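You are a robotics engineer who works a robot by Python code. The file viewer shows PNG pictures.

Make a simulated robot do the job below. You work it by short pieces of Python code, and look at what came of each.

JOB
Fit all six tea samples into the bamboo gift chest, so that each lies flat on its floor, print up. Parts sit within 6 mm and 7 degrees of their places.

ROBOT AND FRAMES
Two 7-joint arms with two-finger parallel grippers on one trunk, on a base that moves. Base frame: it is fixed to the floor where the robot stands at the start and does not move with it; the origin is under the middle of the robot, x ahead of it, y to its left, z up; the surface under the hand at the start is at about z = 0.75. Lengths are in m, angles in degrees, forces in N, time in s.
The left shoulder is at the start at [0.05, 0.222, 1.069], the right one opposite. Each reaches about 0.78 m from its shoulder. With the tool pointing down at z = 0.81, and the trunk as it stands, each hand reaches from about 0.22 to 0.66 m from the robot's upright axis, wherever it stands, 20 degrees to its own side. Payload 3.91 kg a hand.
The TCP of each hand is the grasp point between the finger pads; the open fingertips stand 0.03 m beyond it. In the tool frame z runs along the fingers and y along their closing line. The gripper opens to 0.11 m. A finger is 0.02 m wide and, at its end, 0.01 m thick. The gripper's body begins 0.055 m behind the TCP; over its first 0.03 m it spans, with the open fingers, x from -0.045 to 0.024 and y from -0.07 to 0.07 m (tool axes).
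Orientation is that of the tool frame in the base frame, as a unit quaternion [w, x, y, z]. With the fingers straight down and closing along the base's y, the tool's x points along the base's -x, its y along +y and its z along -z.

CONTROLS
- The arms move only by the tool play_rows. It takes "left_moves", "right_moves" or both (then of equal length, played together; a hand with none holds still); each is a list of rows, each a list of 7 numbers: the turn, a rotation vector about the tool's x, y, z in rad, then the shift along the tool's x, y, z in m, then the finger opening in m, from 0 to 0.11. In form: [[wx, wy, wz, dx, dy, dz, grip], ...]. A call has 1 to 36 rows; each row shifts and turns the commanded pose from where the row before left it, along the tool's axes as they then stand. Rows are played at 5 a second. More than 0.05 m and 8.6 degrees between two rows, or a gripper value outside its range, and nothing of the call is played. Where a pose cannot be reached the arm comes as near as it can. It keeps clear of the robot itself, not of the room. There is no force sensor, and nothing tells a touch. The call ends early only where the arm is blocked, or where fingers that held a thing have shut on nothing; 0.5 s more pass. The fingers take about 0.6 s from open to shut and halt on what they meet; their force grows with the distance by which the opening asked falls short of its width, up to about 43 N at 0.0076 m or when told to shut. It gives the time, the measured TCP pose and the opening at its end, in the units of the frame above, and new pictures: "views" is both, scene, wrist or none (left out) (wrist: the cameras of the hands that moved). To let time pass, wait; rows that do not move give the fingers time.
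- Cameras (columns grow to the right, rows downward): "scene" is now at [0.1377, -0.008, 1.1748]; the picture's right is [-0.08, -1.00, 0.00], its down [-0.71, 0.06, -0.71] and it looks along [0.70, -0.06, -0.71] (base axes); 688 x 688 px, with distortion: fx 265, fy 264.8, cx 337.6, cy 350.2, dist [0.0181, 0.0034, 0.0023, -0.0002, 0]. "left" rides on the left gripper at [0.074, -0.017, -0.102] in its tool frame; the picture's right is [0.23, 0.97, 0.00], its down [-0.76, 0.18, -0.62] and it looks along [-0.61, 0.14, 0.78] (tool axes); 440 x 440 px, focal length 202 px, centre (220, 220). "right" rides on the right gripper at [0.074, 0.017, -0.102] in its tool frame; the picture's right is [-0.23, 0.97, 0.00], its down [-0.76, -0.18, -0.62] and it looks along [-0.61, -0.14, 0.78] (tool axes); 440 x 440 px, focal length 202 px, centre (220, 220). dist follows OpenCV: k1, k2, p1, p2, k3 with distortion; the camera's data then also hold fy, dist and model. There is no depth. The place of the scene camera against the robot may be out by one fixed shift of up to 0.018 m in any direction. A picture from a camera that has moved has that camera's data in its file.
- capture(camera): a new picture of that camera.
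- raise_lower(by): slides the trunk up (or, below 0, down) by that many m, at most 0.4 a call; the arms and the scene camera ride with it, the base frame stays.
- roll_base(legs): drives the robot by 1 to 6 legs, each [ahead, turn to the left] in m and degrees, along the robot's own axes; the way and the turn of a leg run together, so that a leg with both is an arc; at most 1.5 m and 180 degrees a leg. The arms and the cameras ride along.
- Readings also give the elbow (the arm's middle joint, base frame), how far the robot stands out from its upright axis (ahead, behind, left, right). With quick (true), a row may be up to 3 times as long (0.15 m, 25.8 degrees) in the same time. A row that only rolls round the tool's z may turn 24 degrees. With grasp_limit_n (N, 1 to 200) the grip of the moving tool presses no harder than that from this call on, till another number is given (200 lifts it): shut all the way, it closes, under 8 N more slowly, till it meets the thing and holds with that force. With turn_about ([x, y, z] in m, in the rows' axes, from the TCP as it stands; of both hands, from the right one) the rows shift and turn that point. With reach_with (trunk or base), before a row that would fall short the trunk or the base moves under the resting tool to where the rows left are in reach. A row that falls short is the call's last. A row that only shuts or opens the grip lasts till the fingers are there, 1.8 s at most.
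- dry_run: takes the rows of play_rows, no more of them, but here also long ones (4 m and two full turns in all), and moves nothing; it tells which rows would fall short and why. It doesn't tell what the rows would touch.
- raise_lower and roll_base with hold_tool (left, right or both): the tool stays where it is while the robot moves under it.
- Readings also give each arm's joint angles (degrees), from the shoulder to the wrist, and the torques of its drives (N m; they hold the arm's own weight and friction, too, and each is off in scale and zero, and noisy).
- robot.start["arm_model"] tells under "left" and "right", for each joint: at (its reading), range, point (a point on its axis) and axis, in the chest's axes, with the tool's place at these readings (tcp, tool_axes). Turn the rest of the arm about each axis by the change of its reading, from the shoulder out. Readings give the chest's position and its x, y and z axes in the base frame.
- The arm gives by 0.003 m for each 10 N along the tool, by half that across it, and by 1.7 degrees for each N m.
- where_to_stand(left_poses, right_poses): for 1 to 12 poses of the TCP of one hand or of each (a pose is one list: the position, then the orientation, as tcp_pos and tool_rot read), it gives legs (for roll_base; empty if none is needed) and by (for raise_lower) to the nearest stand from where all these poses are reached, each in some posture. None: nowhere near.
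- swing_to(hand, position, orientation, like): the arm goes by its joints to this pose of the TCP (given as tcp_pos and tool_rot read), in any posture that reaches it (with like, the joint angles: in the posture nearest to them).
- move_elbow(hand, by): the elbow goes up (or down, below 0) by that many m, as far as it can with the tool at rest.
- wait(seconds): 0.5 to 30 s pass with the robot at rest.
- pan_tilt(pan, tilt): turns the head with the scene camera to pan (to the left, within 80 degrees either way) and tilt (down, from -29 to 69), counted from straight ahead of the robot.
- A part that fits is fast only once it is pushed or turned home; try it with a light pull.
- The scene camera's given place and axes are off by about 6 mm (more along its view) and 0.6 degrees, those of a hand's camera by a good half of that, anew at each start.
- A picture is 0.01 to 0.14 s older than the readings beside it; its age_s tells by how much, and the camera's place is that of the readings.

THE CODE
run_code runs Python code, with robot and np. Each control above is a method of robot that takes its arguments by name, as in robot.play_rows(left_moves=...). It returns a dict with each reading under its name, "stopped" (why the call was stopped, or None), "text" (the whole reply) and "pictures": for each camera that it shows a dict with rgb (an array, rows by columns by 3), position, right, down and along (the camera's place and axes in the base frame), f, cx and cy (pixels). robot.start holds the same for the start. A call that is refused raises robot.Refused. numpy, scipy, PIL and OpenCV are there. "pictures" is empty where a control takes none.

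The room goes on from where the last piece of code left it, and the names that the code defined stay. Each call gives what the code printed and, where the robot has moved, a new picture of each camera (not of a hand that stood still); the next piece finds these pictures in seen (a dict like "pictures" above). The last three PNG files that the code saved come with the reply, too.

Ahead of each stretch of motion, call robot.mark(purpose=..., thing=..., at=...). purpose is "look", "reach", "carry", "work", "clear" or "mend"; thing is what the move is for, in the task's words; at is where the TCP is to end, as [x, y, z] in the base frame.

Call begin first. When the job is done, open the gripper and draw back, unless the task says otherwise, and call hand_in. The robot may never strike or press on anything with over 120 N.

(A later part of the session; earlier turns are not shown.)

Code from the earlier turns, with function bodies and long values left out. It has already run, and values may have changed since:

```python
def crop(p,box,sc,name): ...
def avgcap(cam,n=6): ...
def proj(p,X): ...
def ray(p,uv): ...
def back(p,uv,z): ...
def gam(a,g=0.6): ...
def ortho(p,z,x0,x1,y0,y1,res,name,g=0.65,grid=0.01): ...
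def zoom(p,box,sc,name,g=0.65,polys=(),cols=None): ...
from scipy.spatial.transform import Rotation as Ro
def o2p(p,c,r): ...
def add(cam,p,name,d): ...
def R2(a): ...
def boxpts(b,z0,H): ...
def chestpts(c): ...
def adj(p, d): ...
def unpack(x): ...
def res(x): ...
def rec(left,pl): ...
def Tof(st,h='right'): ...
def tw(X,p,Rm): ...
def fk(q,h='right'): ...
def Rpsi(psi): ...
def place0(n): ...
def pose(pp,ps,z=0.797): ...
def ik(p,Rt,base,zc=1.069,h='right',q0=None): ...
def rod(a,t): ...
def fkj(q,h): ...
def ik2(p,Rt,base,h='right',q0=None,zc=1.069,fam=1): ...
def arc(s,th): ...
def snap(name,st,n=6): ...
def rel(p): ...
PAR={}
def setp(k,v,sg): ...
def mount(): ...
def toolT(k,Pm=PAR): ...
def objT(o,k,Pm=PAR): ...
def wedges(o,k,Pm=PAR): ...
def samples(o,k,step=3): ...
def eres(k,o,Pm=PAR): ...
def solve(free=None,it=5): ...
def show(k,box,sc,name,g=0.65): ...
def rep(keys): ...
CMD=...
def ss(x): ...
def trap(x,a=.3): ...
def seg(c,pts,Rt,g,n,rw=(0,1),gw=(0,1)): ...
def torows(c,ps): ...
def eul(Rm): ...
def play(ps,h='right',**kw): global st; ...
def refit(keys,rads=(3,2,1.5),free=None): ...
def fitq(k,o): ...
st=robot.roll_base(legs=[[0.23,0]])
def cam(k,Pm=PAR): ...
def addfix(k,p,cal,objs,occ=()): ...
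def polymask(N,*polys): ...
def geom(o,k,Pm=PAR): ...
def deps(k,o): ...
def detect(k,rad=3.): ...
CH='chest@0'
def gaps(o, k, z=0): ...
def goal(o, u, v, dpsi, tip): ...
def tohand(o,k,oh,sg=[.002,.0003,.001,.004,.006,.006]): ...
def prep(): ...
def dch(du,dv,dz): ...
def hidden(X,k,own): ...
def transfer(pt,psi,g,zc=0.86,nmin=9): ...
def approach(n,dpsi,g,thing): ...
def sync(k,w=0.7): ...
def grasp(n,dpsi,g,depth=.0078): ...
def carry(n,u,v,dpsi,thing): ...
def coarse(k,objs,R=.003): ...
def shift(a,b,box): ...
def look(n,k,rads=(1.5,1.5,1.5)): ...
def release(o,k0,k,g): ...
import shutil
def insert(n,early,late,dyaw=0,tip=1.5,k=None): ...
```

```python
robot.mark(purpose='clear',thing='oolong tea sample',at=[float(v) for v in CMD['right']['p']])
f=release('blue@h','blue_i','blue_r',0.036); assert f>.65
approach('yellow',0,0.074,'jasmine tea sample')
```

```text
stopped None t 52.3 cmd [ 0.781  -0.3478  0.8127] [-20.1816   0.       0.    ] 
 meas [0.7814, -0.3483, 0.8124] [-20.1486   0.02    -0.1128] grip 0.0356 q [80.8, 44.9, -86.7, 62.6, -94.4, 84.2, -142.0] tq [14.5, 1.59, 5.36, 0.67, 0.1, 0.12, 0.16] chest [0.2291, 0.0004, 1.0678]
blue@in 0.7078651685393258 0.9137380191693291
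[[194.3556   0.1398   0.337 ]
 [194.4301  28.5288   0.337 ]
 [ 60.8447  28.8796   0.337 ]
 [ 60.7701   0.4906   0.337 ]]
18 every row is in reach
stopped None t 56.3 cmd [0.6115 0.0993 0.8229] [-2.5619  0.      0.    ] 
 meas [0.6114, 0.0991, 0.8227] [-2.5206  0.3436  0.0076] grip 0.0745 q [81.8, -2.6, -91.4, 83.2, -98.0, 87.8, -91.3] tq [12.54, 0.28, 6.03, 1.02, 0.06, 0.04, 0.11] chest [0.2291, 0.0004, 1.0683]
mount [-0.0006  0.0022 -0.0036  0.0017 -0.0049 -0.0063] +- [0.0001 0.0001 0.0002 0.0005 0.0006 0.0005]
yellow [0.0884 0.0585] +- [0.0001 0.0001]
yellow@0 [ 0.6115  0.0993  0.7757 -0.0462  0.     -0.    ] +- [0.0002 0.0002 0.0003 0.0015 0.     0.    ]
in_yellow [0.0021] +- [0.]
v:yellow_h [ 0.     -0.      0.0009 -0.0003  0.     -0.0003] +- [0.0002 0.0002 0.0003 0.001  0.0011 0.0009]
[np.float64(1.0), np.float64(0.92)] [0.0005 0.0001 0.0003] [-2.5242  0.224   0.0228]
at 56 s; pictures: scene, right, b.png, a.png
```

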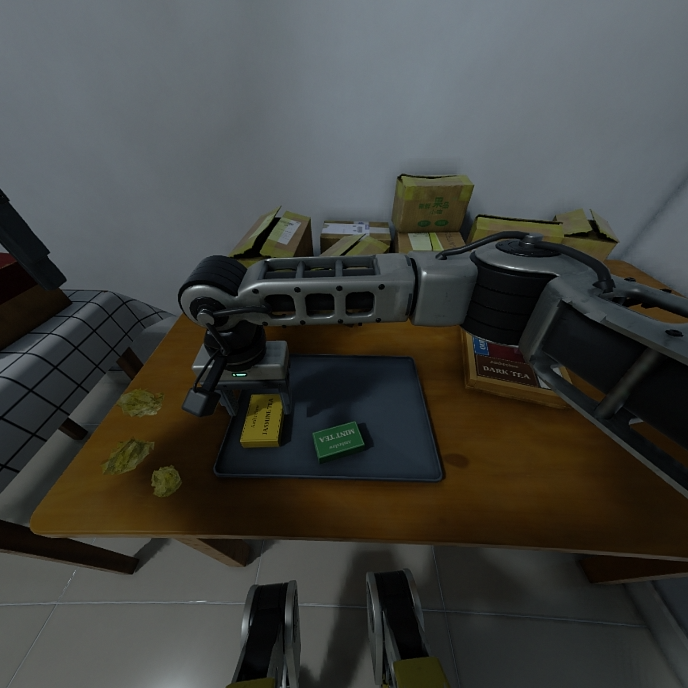

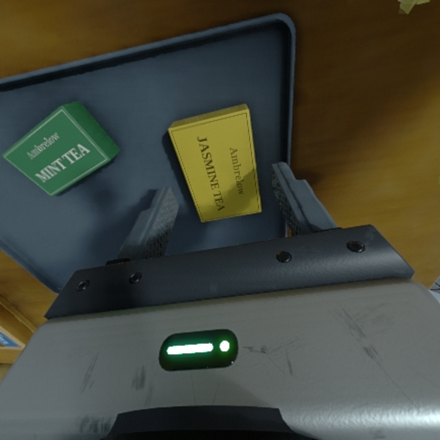

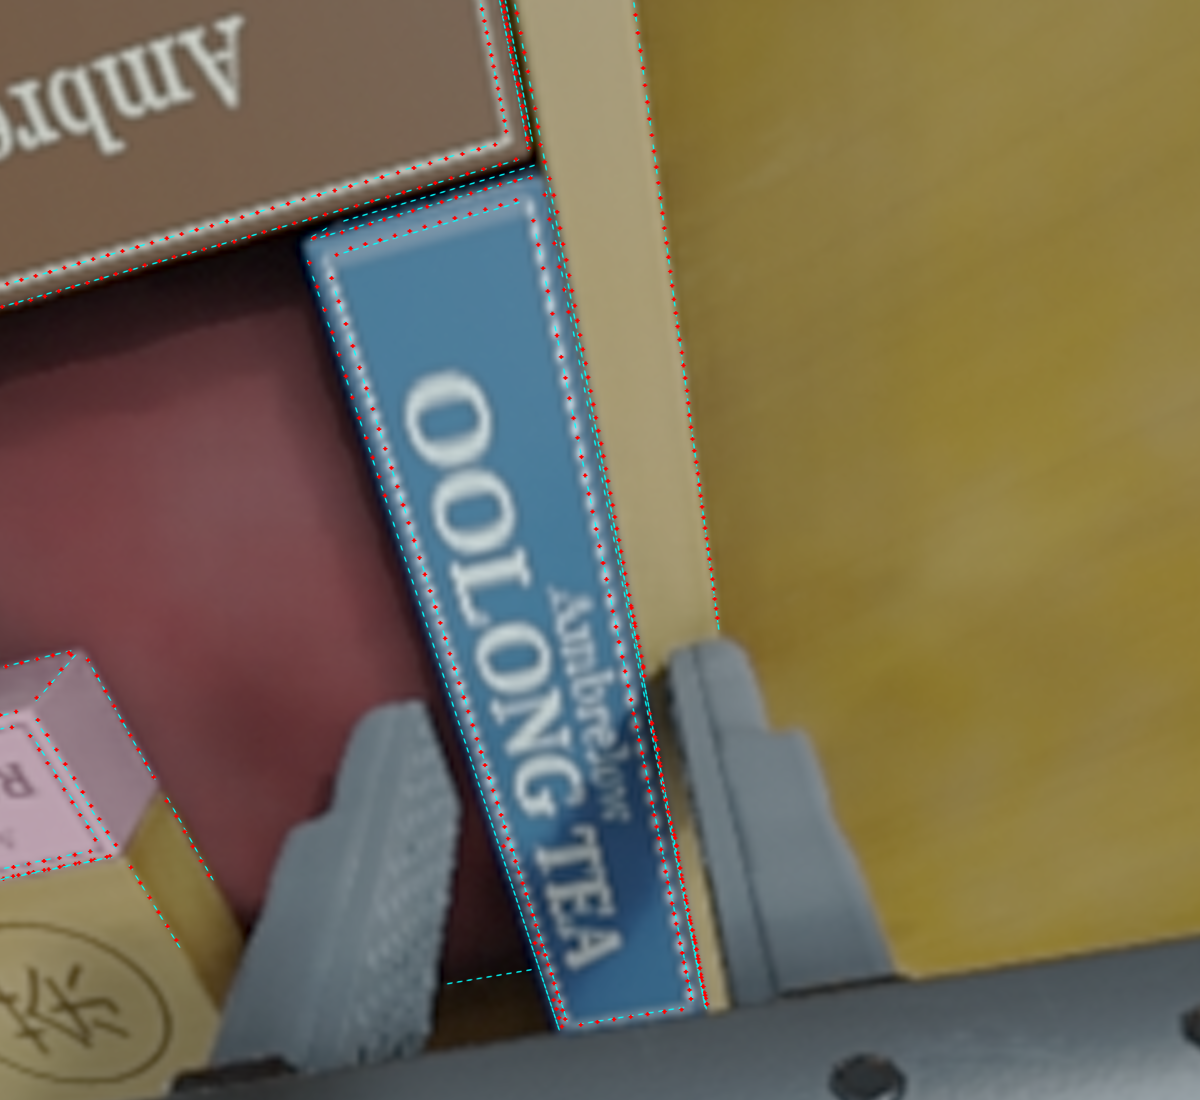

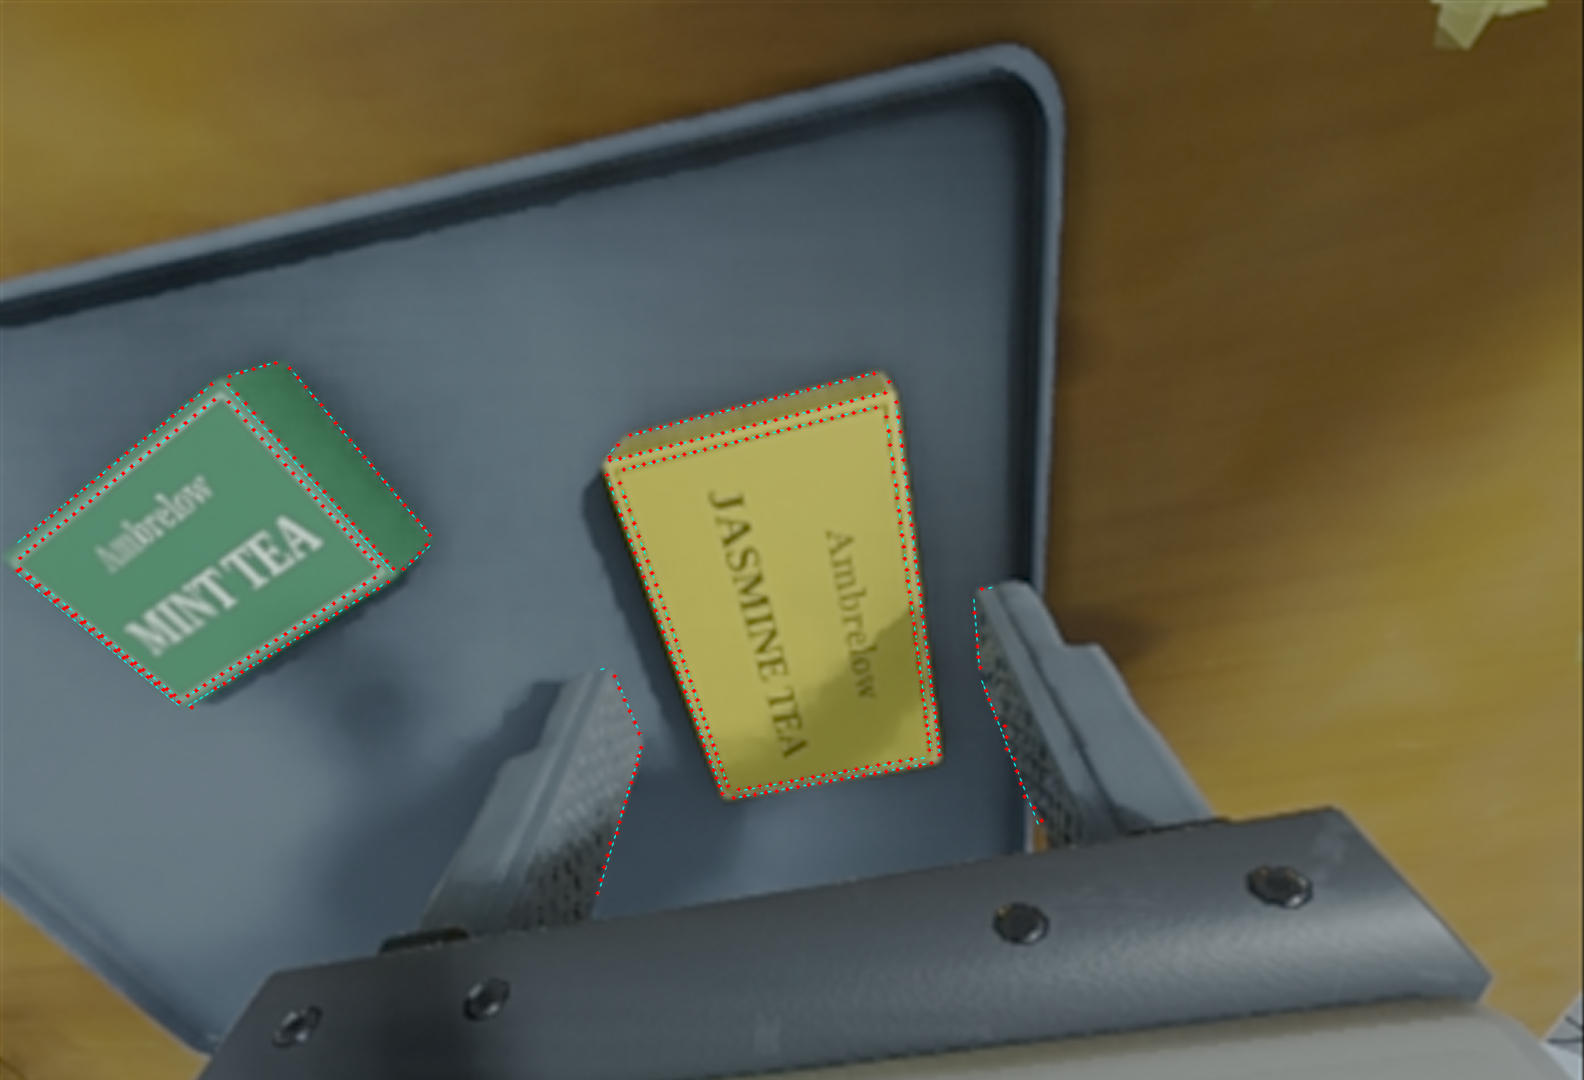

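```python
grasp('yellow',0,0.069,depth=.0078)
shutil.copy('a.png','b.png')
assert .056<st['right_grip_width']<.060 and fitq('yellow_c','yellow@h')>.6
sync('yellow_g',.5)
G_=carry('yellow',148.6,60.0,0,'jasmine tea sample')
```

```text
stopped None t 57.4 cmd [0.6115 0.0993 0.7979] [-2.6484  0.      0.    ] 
 meas [0.6107, 0.0983, 0.7992] [-2.5206  0.3436  0.0076] grip 0.0707 q [79.6, -2.6, -93.5, 82.4, -99.9, 85.5, -91.6] tq [13.02, -0.1, 5.93, 1.34, 0.05, 0.0, 0.18] chest [0.229, 0.0004, 1.0683]
1.0
[ 0.0002  0.     -0.0232 -0.     -0.005  -0.0004]
stopped None t 58.4 cmd [0.6115 0.0993 0.7979] [-2.6484  0.      0.    ] 
 meas [0.6109, 0.0986, 0.7991] [-2.5208 -0.2266 -0.1196] grip 0.0576 q [79.7, -2.9, -93.6, 82.0, -99.8, 85.7, -91.7] tq [13.19, -0.9, 6.01, 0.95, 0.1, 0.2, 0.16] chest [0.2291, 0.0004, 1.0683]
yellow [0.0884 0.0585] +- [0.0001 0.0001]
yellow@h [ 0.0001  0.0001 -0.0231 -0.004  -0.0025 -0.0009] +- [0.0001 0.0001 0.0003 0.0019 0.0051 0.0032]
1.0
20 every row is in reach
stopped None t 63.1 cmd [ 0.7847 -0.3978  0.8293] [-19.7788   0.       0.    ] 
 meas [0.7847, -0.3981, 0.8292] [-19.8096  -0.3781   0.1666] grip 0.0575 q [82.2, 46.4, -85.2, 55.2, -94.1, 86.5, -151.1] tq [15.49, 2.27, 5.33, 0.84, 0.06, 0.15, 0.16] chest [0.2291, 0.0003, 1.0683]
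coarse [ 0.0006 -0.0002]
chest [0.1958 0.1509 0.0119 0.0598 0.0597 0.0213] +- [0.0002 0.0001 0.     0.0001 0.0001 0.0001]
chest@0 [ 0.7319 -0.3949  0.7813 -0.3491 -0.      0.    ] +- [0.0002 0.0001 0.0002 0.0007 0.     0.    ]
yellow@h [ 0.0001  0.0001 -0.0231 -0.0044 -0.0012 -0.0003] +- [0.0001 0.0001 0.0003 0.0015 0.0046 0.0026]
v:yellow_p [ 0.0005 -0.0002 -0.0001 -0.0001  0.0002 -0.0016] +- [0.0002 0.0002 0.0002 0.001  0.001  0.0007]
fit [0.98, 0.95, 1.0, 1.0, 0.62, 0.81]
[[193.1639  31.6859   3.3745]
 [193.0296  90.1635   3.8013]
 [104.6365  89.9586   4.0515]
 [104.7708  31.481    3.6248]] centre [148.9002  60.8222   3.713 ] est-cmd [ 0.0002 -0.0006  0.0004]
pink@in [107.6 107.9 135.8 136.1] [ 91.7  91.8 149.8 149.9]
white@in [  2.3   2.4 105.8 105.9] [107.3 107.5 150.7 150.9]
dark@in [ 0.4  0.8 58.6 59. ] [  1.3   1.5 104.5 104.8]
blue@in [ 60.8  60.8 194.4 194.4] [ 0.2  0.5 28.6 28.9]
at 63 s; pictures: scene, right, b.png, a.png
```

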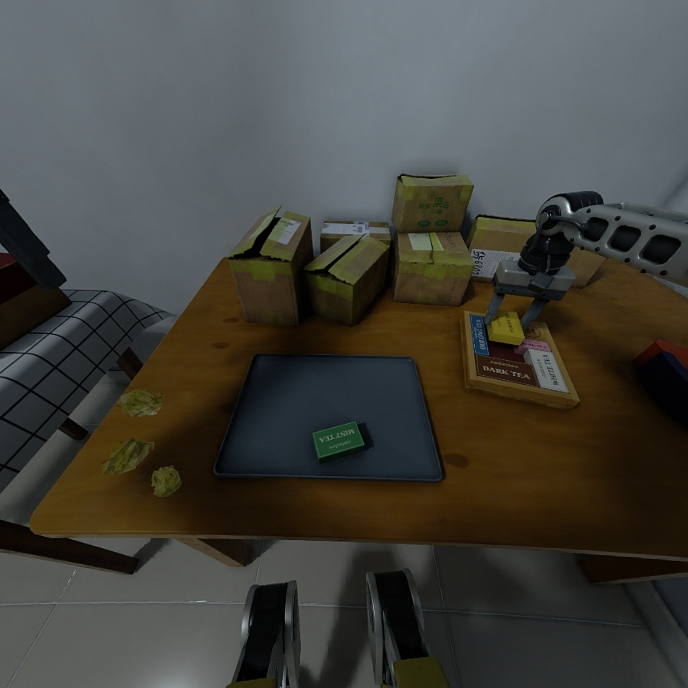

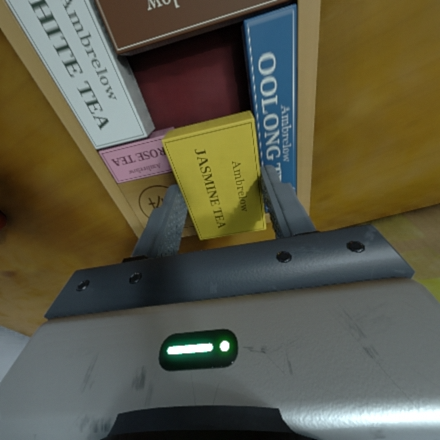

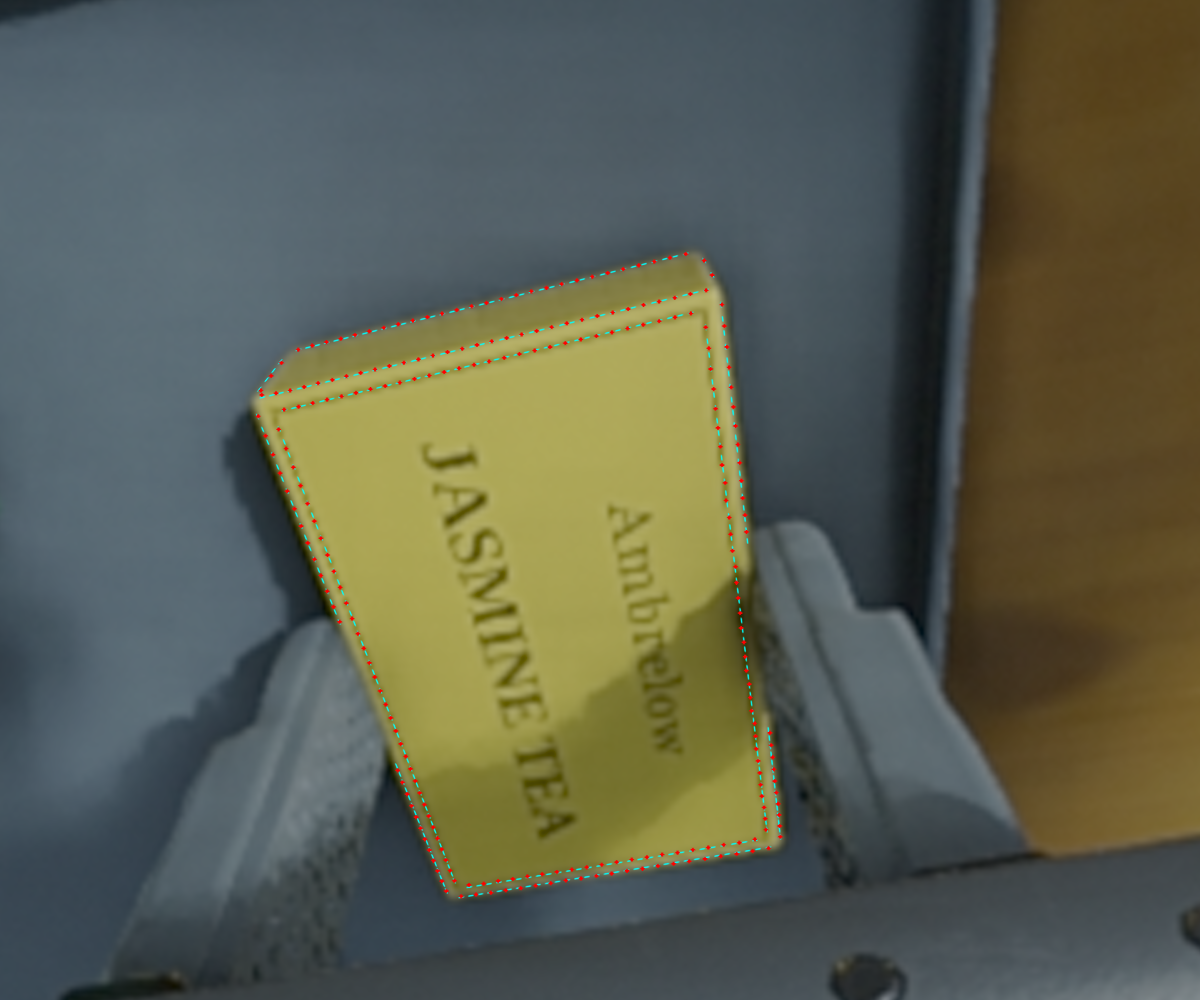

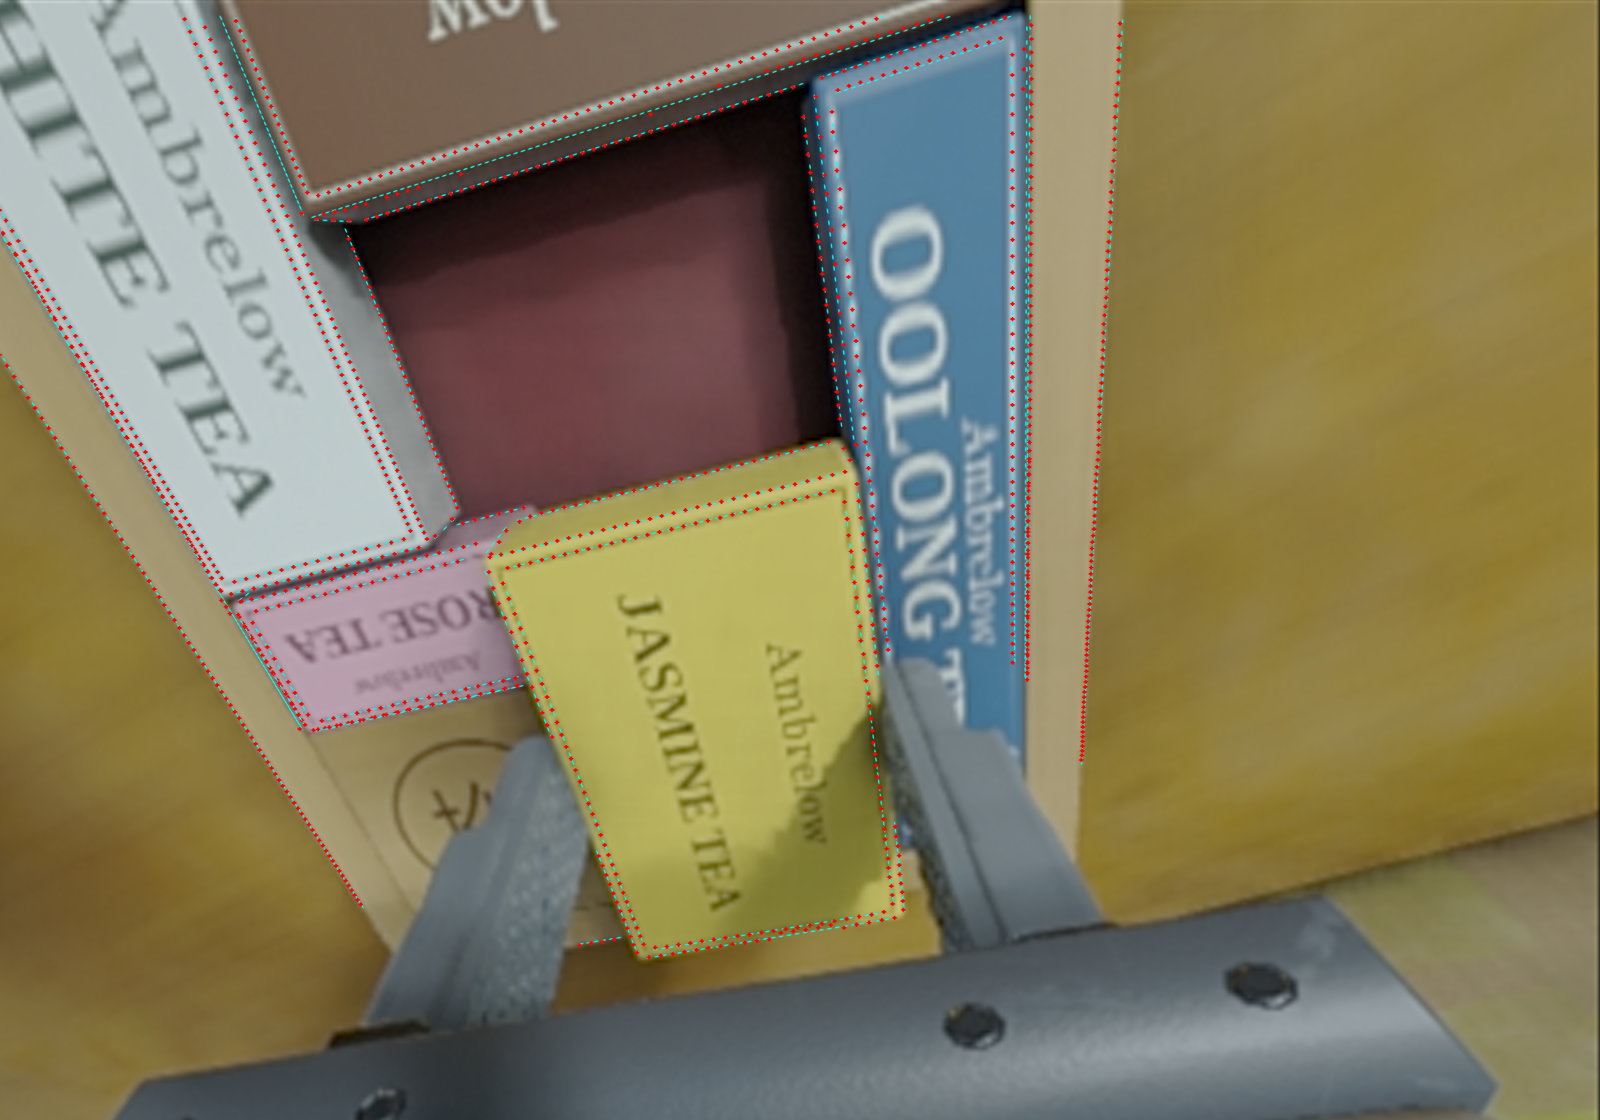

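```python
G_=insert('yellow',(0,-0.9),(2.0,-0.9),tip=1.9)
```

```text
stopped None t 64.3 cmd [ 0.7869 -0.3976  0.8128] [-19.7788   0.       0.    ] 
 meas [0.7854, -0.3984, 0.8139] [-19.8096  -0.3781   0.1666] grip 0.0575 q [80.6, 45.7, -85.4, 54.0, -94.3, 84.8, -151.7] tq [14.67, 1.78, 5.14, 0.83, 0.09, 0.02, 0.16] chest [0.2291, 0.0003, 1.0683]
coarse [-0.0002 -0.0002]
chest [0.1958 0.1509 0.0118 0.0598 0.0597 0.0213] +- [0.0002 0.0001 0.     0.0001 0.0001 0.0001]
chest@0 [ 0.7319 -0.3949  0.7813 -0.349  -0.      0.    ] +- [0.0001 0.0001 0.0002 0.0007 0.     0.    ]
yellow@h [ 0.0001  0.0001 -0.0231 -0.0045 -0.0009  0.0002] +- [0.0001 0.0001 0.0003 0.0013 0.0042 0.0022]
v:yellow_i [-0.0001 -0.0002 -0.0003  0.0001 -0.0003 -0.001 ] +- [0.0001 0.0001 0.0002 0.001  0.0009 0.0007]
fit [0.98, 0.95, 1.0, 1.0, 0.7, 0.78]
[[194.032   31.6487 -11.8058]
 [193.8909  90.1124 -11.444 ]
 [105.4988  89.8974 -11.1702]
 [105.6399  31.4337 -11.532 ]] centre [149.7654  60.7731 -11.488 ] est-cmd [-0.0012 -0.0011  0.0017]
pink@in [107.6 107.9 135.8 136.2] [ 91.7  91.8 149.8 149.9]
white@in [  2.3   2.4 105.8 105.9] [107.4 107.6 150.7 150.9]
dark@in [ 0.3  0.8 58.6 59. ] [  1.3   1.5 104.6 104.8]
blue@in [ 60.8  60.9 194.4 194.5] [ 0.1  0.6 28.5 28.9]
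at 64 s; pictures: scene, right, a.png
```

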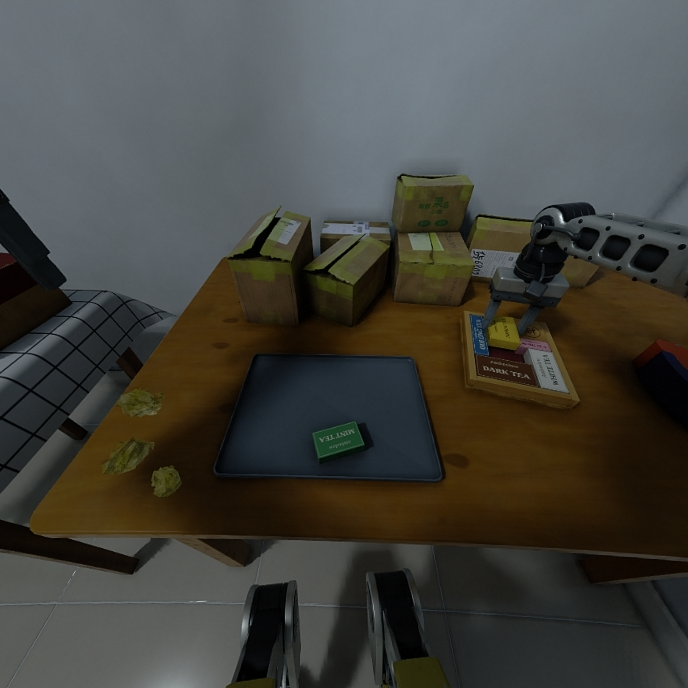

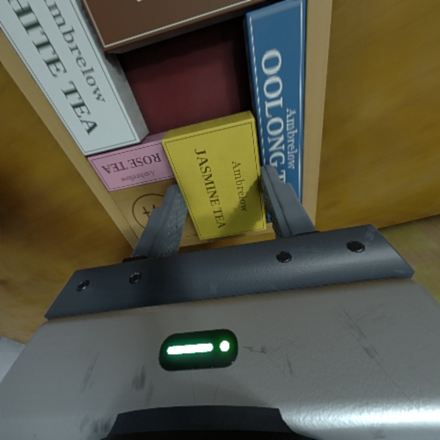

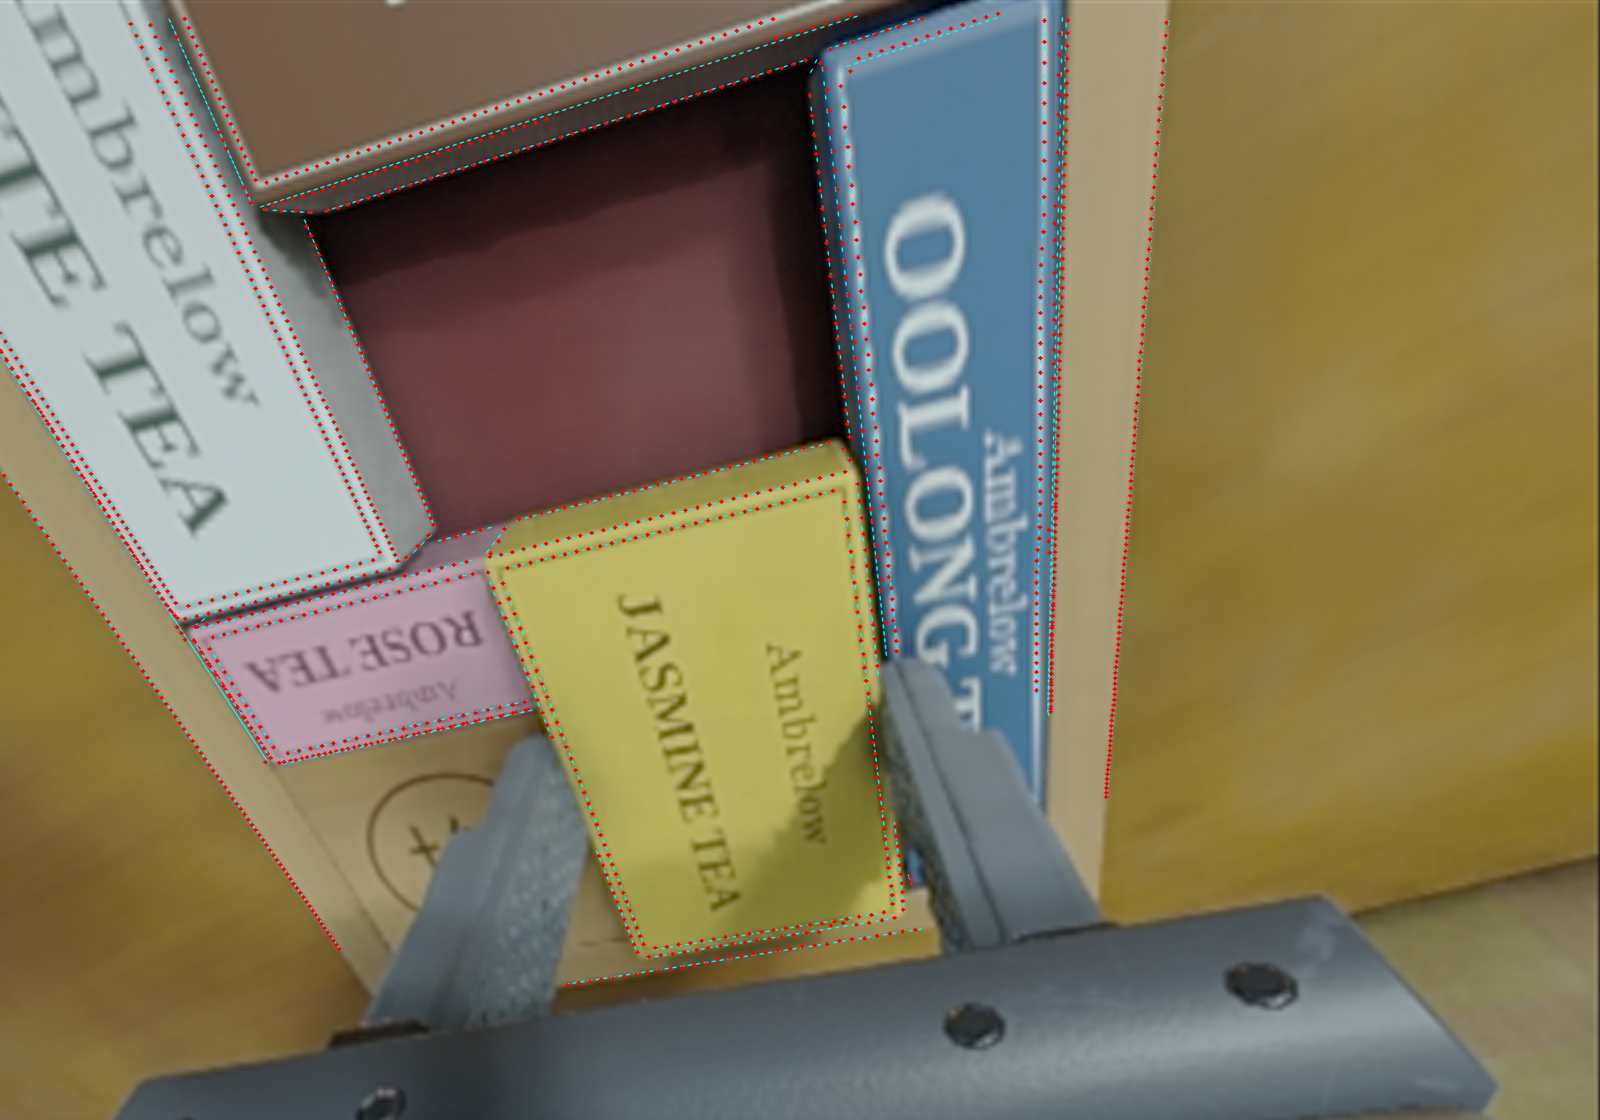

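```python
play(seg(CMD['right'],[CMD['right']['p']+dch(1.1,0,-1.0)],None,0,1))
G_=look('yellow','yellow_j'); assert fitq('yellow_j','yellow@h')>.7
robot.mark(purpose='clear',thing='jasmine tea sample',at=[float(v) for v in CMD['right']['p']])
f=release('yellow@h','yellow_j','yellow_r',0.066); assert f>.65
approach('green',90,0.090,'mint tea sample')
```

```text
stopped None t 64.8 cmd [ 0.7879 -0.398   0.8118] [-19.7788   0.       0.    ] 
 meas [0.7869, -0.3984, 0.8128] [-19.8096  -0.3781   0.1666] grip 0.0575 q [80.5, 45.4, -85.4, 53.4, -94.3, 84.6, -151.9] tq [14.65, 1.79, 5.06, 0.81, 0.02, 0.02, 0.22] chest [0.2292, 0.0003, 1.0683]
coarse [-0.0002  0.0006]
chest [0.1958 0.151  0.0118 0.0598 0.0597 0.0213] +- [0.0002 0.0001 0.     0.0001 0.0001 0.0001]
chest@0 [ 0.7319 -0.3949  0.7812 -0.349  -0.      0.    ] +- [0.0001 0.0001 0.0002 0.0007 0.     0.    ]
yellow@h [ 0.0001  0.0001 -0.0231 -0.0046 -0.0002  0.0003] +- [0.0001 0.0001 0.0002 0.0012 0.0039 0.002 ]
v:yellow_j [-0.0002  0.0005  0.0003  0.0003 -0.0003 -0.0004] +- [0.0001 0.0001 0.0001 0.001  0.0009 0.0007]
fit [0.99, 0.95, 1.0, 1.0, 0.68, 0.81]
[[195.0516  31.1271 -13.1806]
 [194.9161  89.5826 -12.8631]
 [106.5233  89.3763 -12.5955]
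 [106.6587  30.9208 -12.913 ]] centre [150.7874  60.2517 -12.8881] est-cmd [-0.0011 -0.0006  0.0013]
pink@in [107.6 108.  135.8 136.2] [ 91.7  91.9 149.8 149.9]
white@in [  2.4   2.4 105.8 105.9] [107.4 107.6 150.8 150.9]
dark@in [ 0.3  0.8 58.6 59. ] [  1.3   1.5 104.6 104.9]
blue@in [ 60.8  60.9 194.4 194.5] [ 0.2  0.6 28.5 28.9]
stopped None t 65.4 cmd [ 0.7879 -0.398   0.8118] [-19.7788   0.       0.    ] 
 meas [0.787, -0.3984, 0.8128] [-19.8096  -0.3781   0.1666] grip 0.0654 q [80.5, 45.4, -85.4, 53.4, -94.3, 84.6, -151.9] tq [14.7, 1.76, 4.93, 0.72, 0.07, 0.13, 0.17] chest [0.2291, 0.0004, 1.0683]
yellow@in 0.9534883720930233 0.9285714285714286
[[194.8865  30.9929   0.2008]
 [194.8001  89.4198   0.2008]
 [106.4634  89.2892   0.2008]
 [106.5498  30.8623   0.2008]]
17 every row is in reach
stopped None t 69.3 cmd [ 0.562  -0.0216  0.8225] [12.3787  0.      0.    ] 
 meas [0.5632, -0.0237, 0.8224] [12.4021 -0.4558  0.0495] grip 0.0905 q [81.5, 21.3, -92.3, 114.6, -99.4, 88.9, -98.5] tq [11.77, 0.64, 5.75, 1.44, 0.1, 0.07, 0.21] chest [0.2286, -0.0013, 1.0672]
mount [-0.0006  0.0022 -0.0034  0.0021 -0.0046 -0.0063] +- [0.0001 0.0001 0.0002 0.0005 0.0006 0.0005]
green [0.0733 0.0432] +- [0.0001 0.0001]
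green@0 [ 0.5621 -0.0217  0.7754 -1.3541 -0.     -0.    ] +- [0.0002 0.0002 0.0003 0.0014 0.     0.    ]
in_green [0.0019] +- [0.]
v:green_h [-0.0004  0.0006  0.0008  0.0002  0.0002 -0.0003] +- [0.0002 0.0002 0.0003 0.0012 0.0012 0.0011]
[np.float64(0.91)] [ 0.0003 -0.0014  0.0005] [12.3752 -0.4462  0.0505]
at 69 s; pictures: scene, right, b.png, a.png
```

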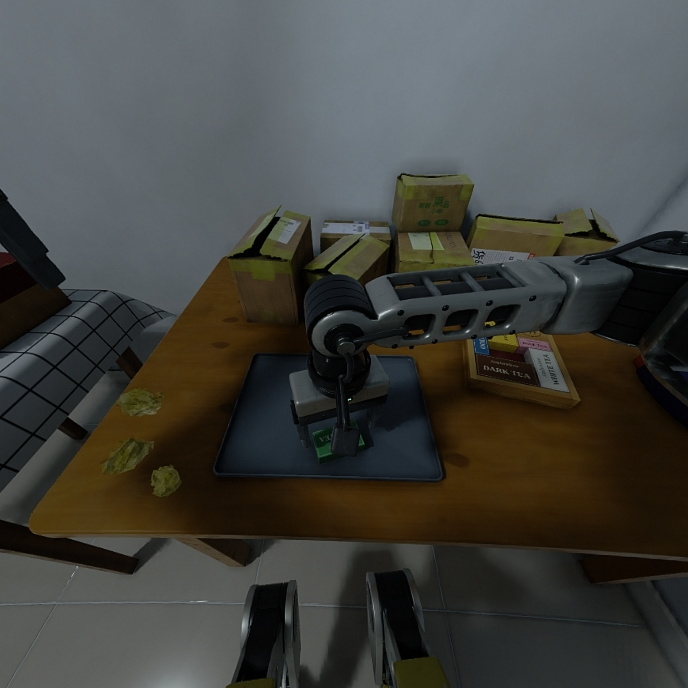

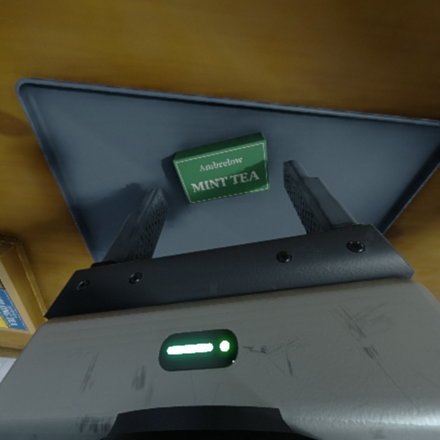

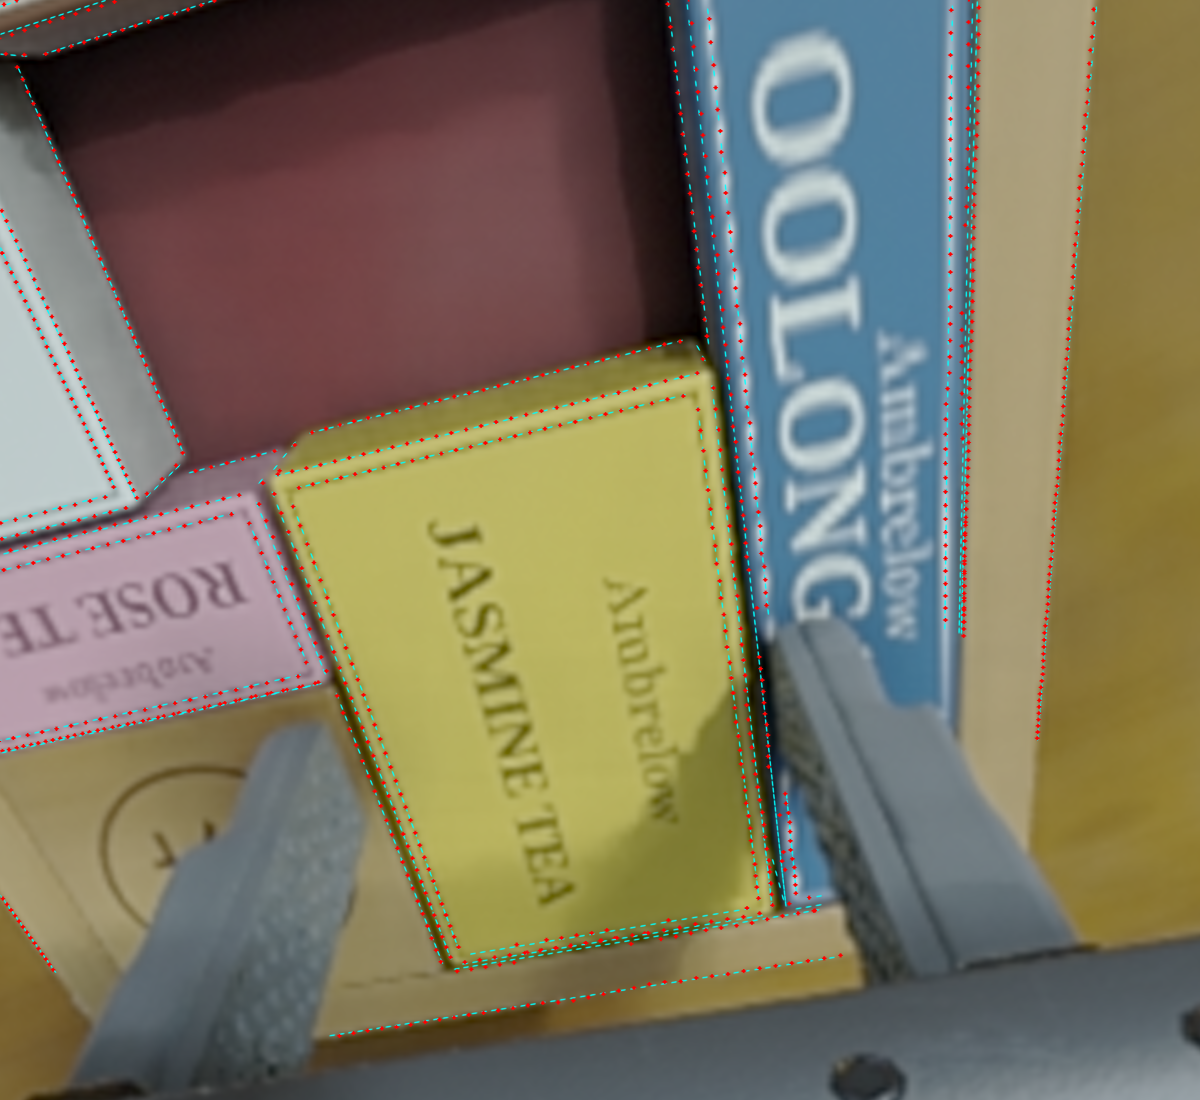

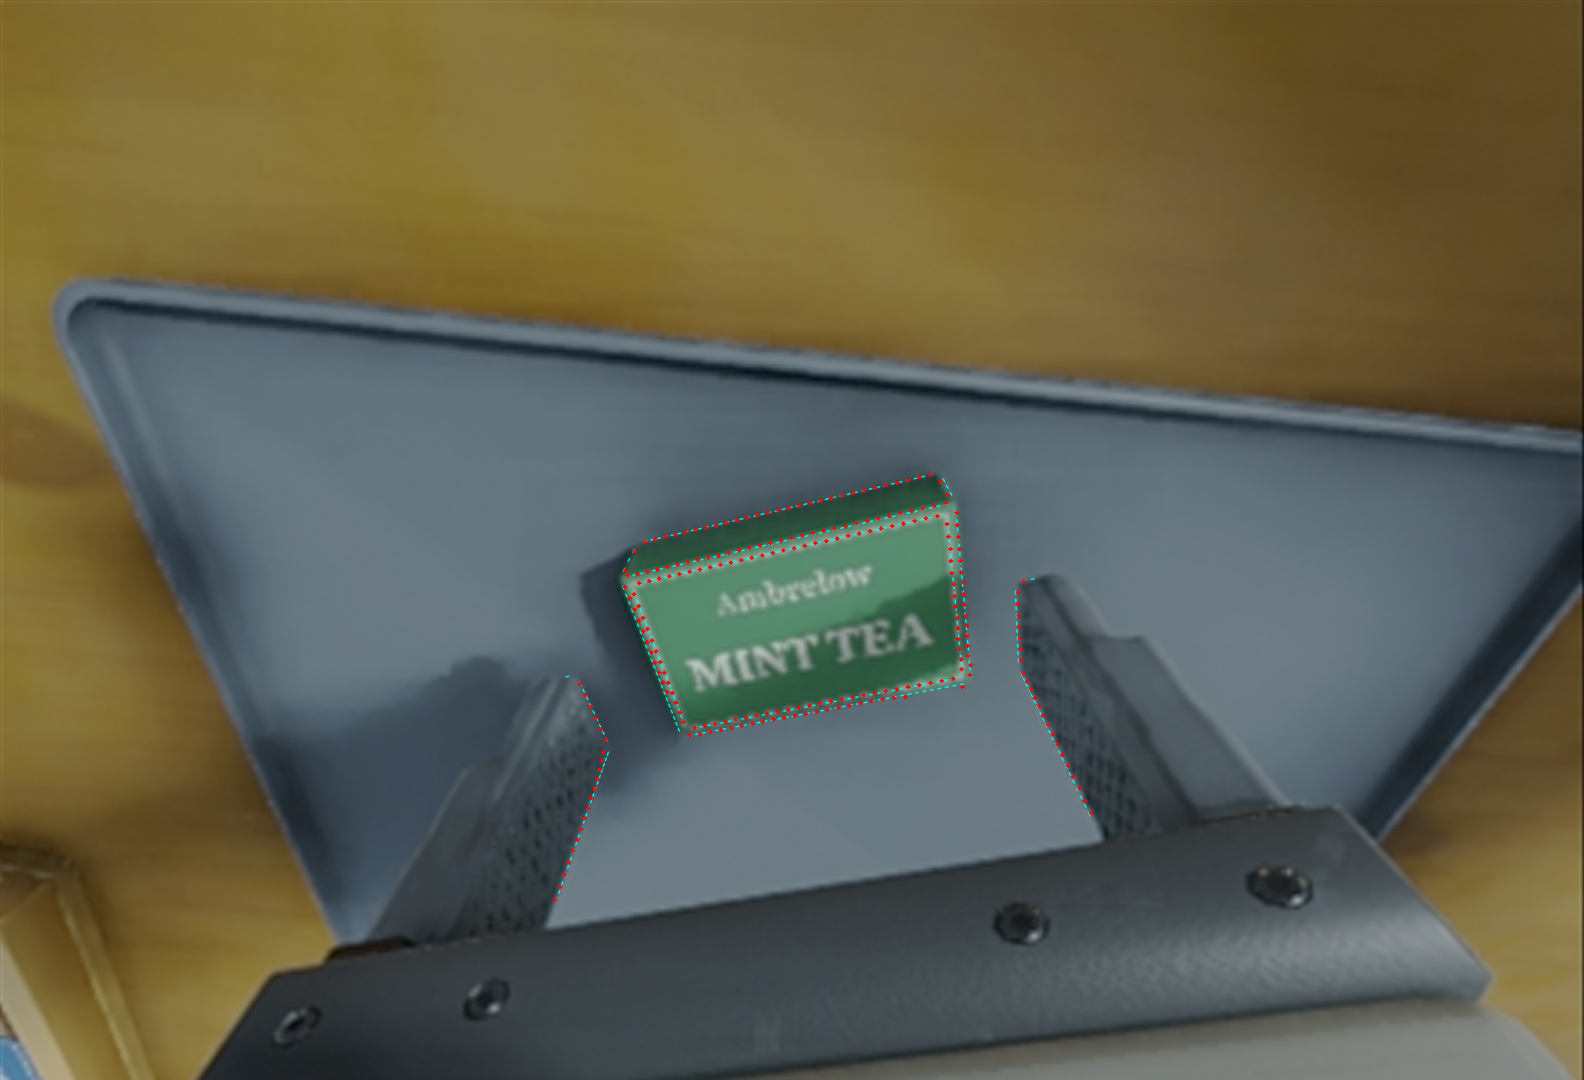

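```python
grasp('green',90,0.084,depth=.008)
shutil.copy('a.png','b.png')
assert .071<st['right_grip_width']<.075 and fitq('green_c','green@h')>.6
sync('green_g',.5)
G_=carry('green',82.7,68.15,0,'mint tea sample')
```

```text
stopped None t 70.5 cmd [ 0.5621 -0.0217  0.7974] [12.4136  0.      0.    ] 
 meas [0.5605, -0.0232, 0.7967] [12.2879  0.1262  0.1017] grip 0.083 q [78.8, 21.2, -94.7, 113.9, -103.2, 86.3, -98.6] tq [11.53, 0.36, 5.76, 1.9, 0.1, 0.15, 0.21] chest [0.2286, -0.0013, 1.0672]
0.8933333333333333
[ 0.0019  0.     -0.0216 -1.5708  0.0005 -0.0018]
stopped None t 71.6 cmd [ 0.5621 -0.0217  0.7974] [12.4136  0.      0.    ] 
 meas [0.561, -0.0233, 0.7967] [12.2879  0.1262  0.1017] grip 0.0727 q [78.8, 21.2, -94.7, 113.8, -103.1, 86.3, -98.8] tq [11.81, 0.5, 5.82, 1.58, 0.15, 0.06, 0.15] chest [0.2286, -0.0013, 1.0672]
green [0.0732 0.0431] +- [0.0001 0.0001]
green@h [ 0.0016  0.0001 -0.0217 -1.5701  0.0025 -0.0037] +- [0.0002 0.0001 0.0003 0.0026 0.0041 0.0049]
0.8926829268292683
16 every row is in reach
stopped None t 75.1 cmd [ 0.7187 -0.3825  0.8291] [-20.0357   0.       0.    ] 
 meas [0.7195, -0.3826, 0.8288] [-19.9231  -0.1129  -0.0198] grip 0.0727 q [80.7, 59.9, -85.8, 81.4, -94.2, 85.6, -138.4] tq [12.35, 2.14, 6.21, 0.73, 0.05, 0.02, 0.2] chest [0.2297, -0.0004, 1.0676]
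coarse [0.0002 0.0002]
chest [0.1958 0.1509 0.0118 0.0599 0.0596 0.0213] +- [0.0002 0.0001 0.     0.0001 0.0001 0.0001]
chest@0 [ 0.7319 -0.395   0.781  -0.3488 -0.      0.    ] +- [0.0001 0.0001 0.0002 0.0007 0.     0.    ]
green@h [ 0.0015  0.0001 -0.0217 -1.5693  0.0009 -0.0045] +- [0.0001 0.0001 0.0003 0.0023 0.0034 0.0044]
v:green_p [-0.      0.0002  0.0004 -0.0002  0.0006  0.0001] +- [0.0001 0.0001 0.0001 0.001  0.001  0.0006]
fit [0.9, 0.94, 0.6, 1.0, 0.82, 0.81, 1.0]
[[105.1168 104.4365   5.0721]
 [ 61.9752 104.5751   5.024 ]
 [ 61.7406  31.3579   4.466 ]
 [104.8822  31.2193   4.5141]] centre [83.4287 67.8972  4.769 ] est-cmd [0.0009 0.0002 0.0001]
pink@in [107.6 107.9 135.8 136.1] [ 91.7  91.8 149.7 149.9]
white@in [  2.4   2.4 105.8 105.9] [107.4 107.6 150.7 150.9]
dark@in [ 0.4  0.9 58.6 59.1] [  1.3   1.5 104.6 104.8]
blue@in [ 60.9  60.9 194.5 194.5] [ 0.3  0.6 28.7 28.9]
yellow@in [106.4 106.6 194.7 194.8] [30.8 31.  89.2 89.4]
at 75 s; pictures: scene, right, b.png, a.png
```

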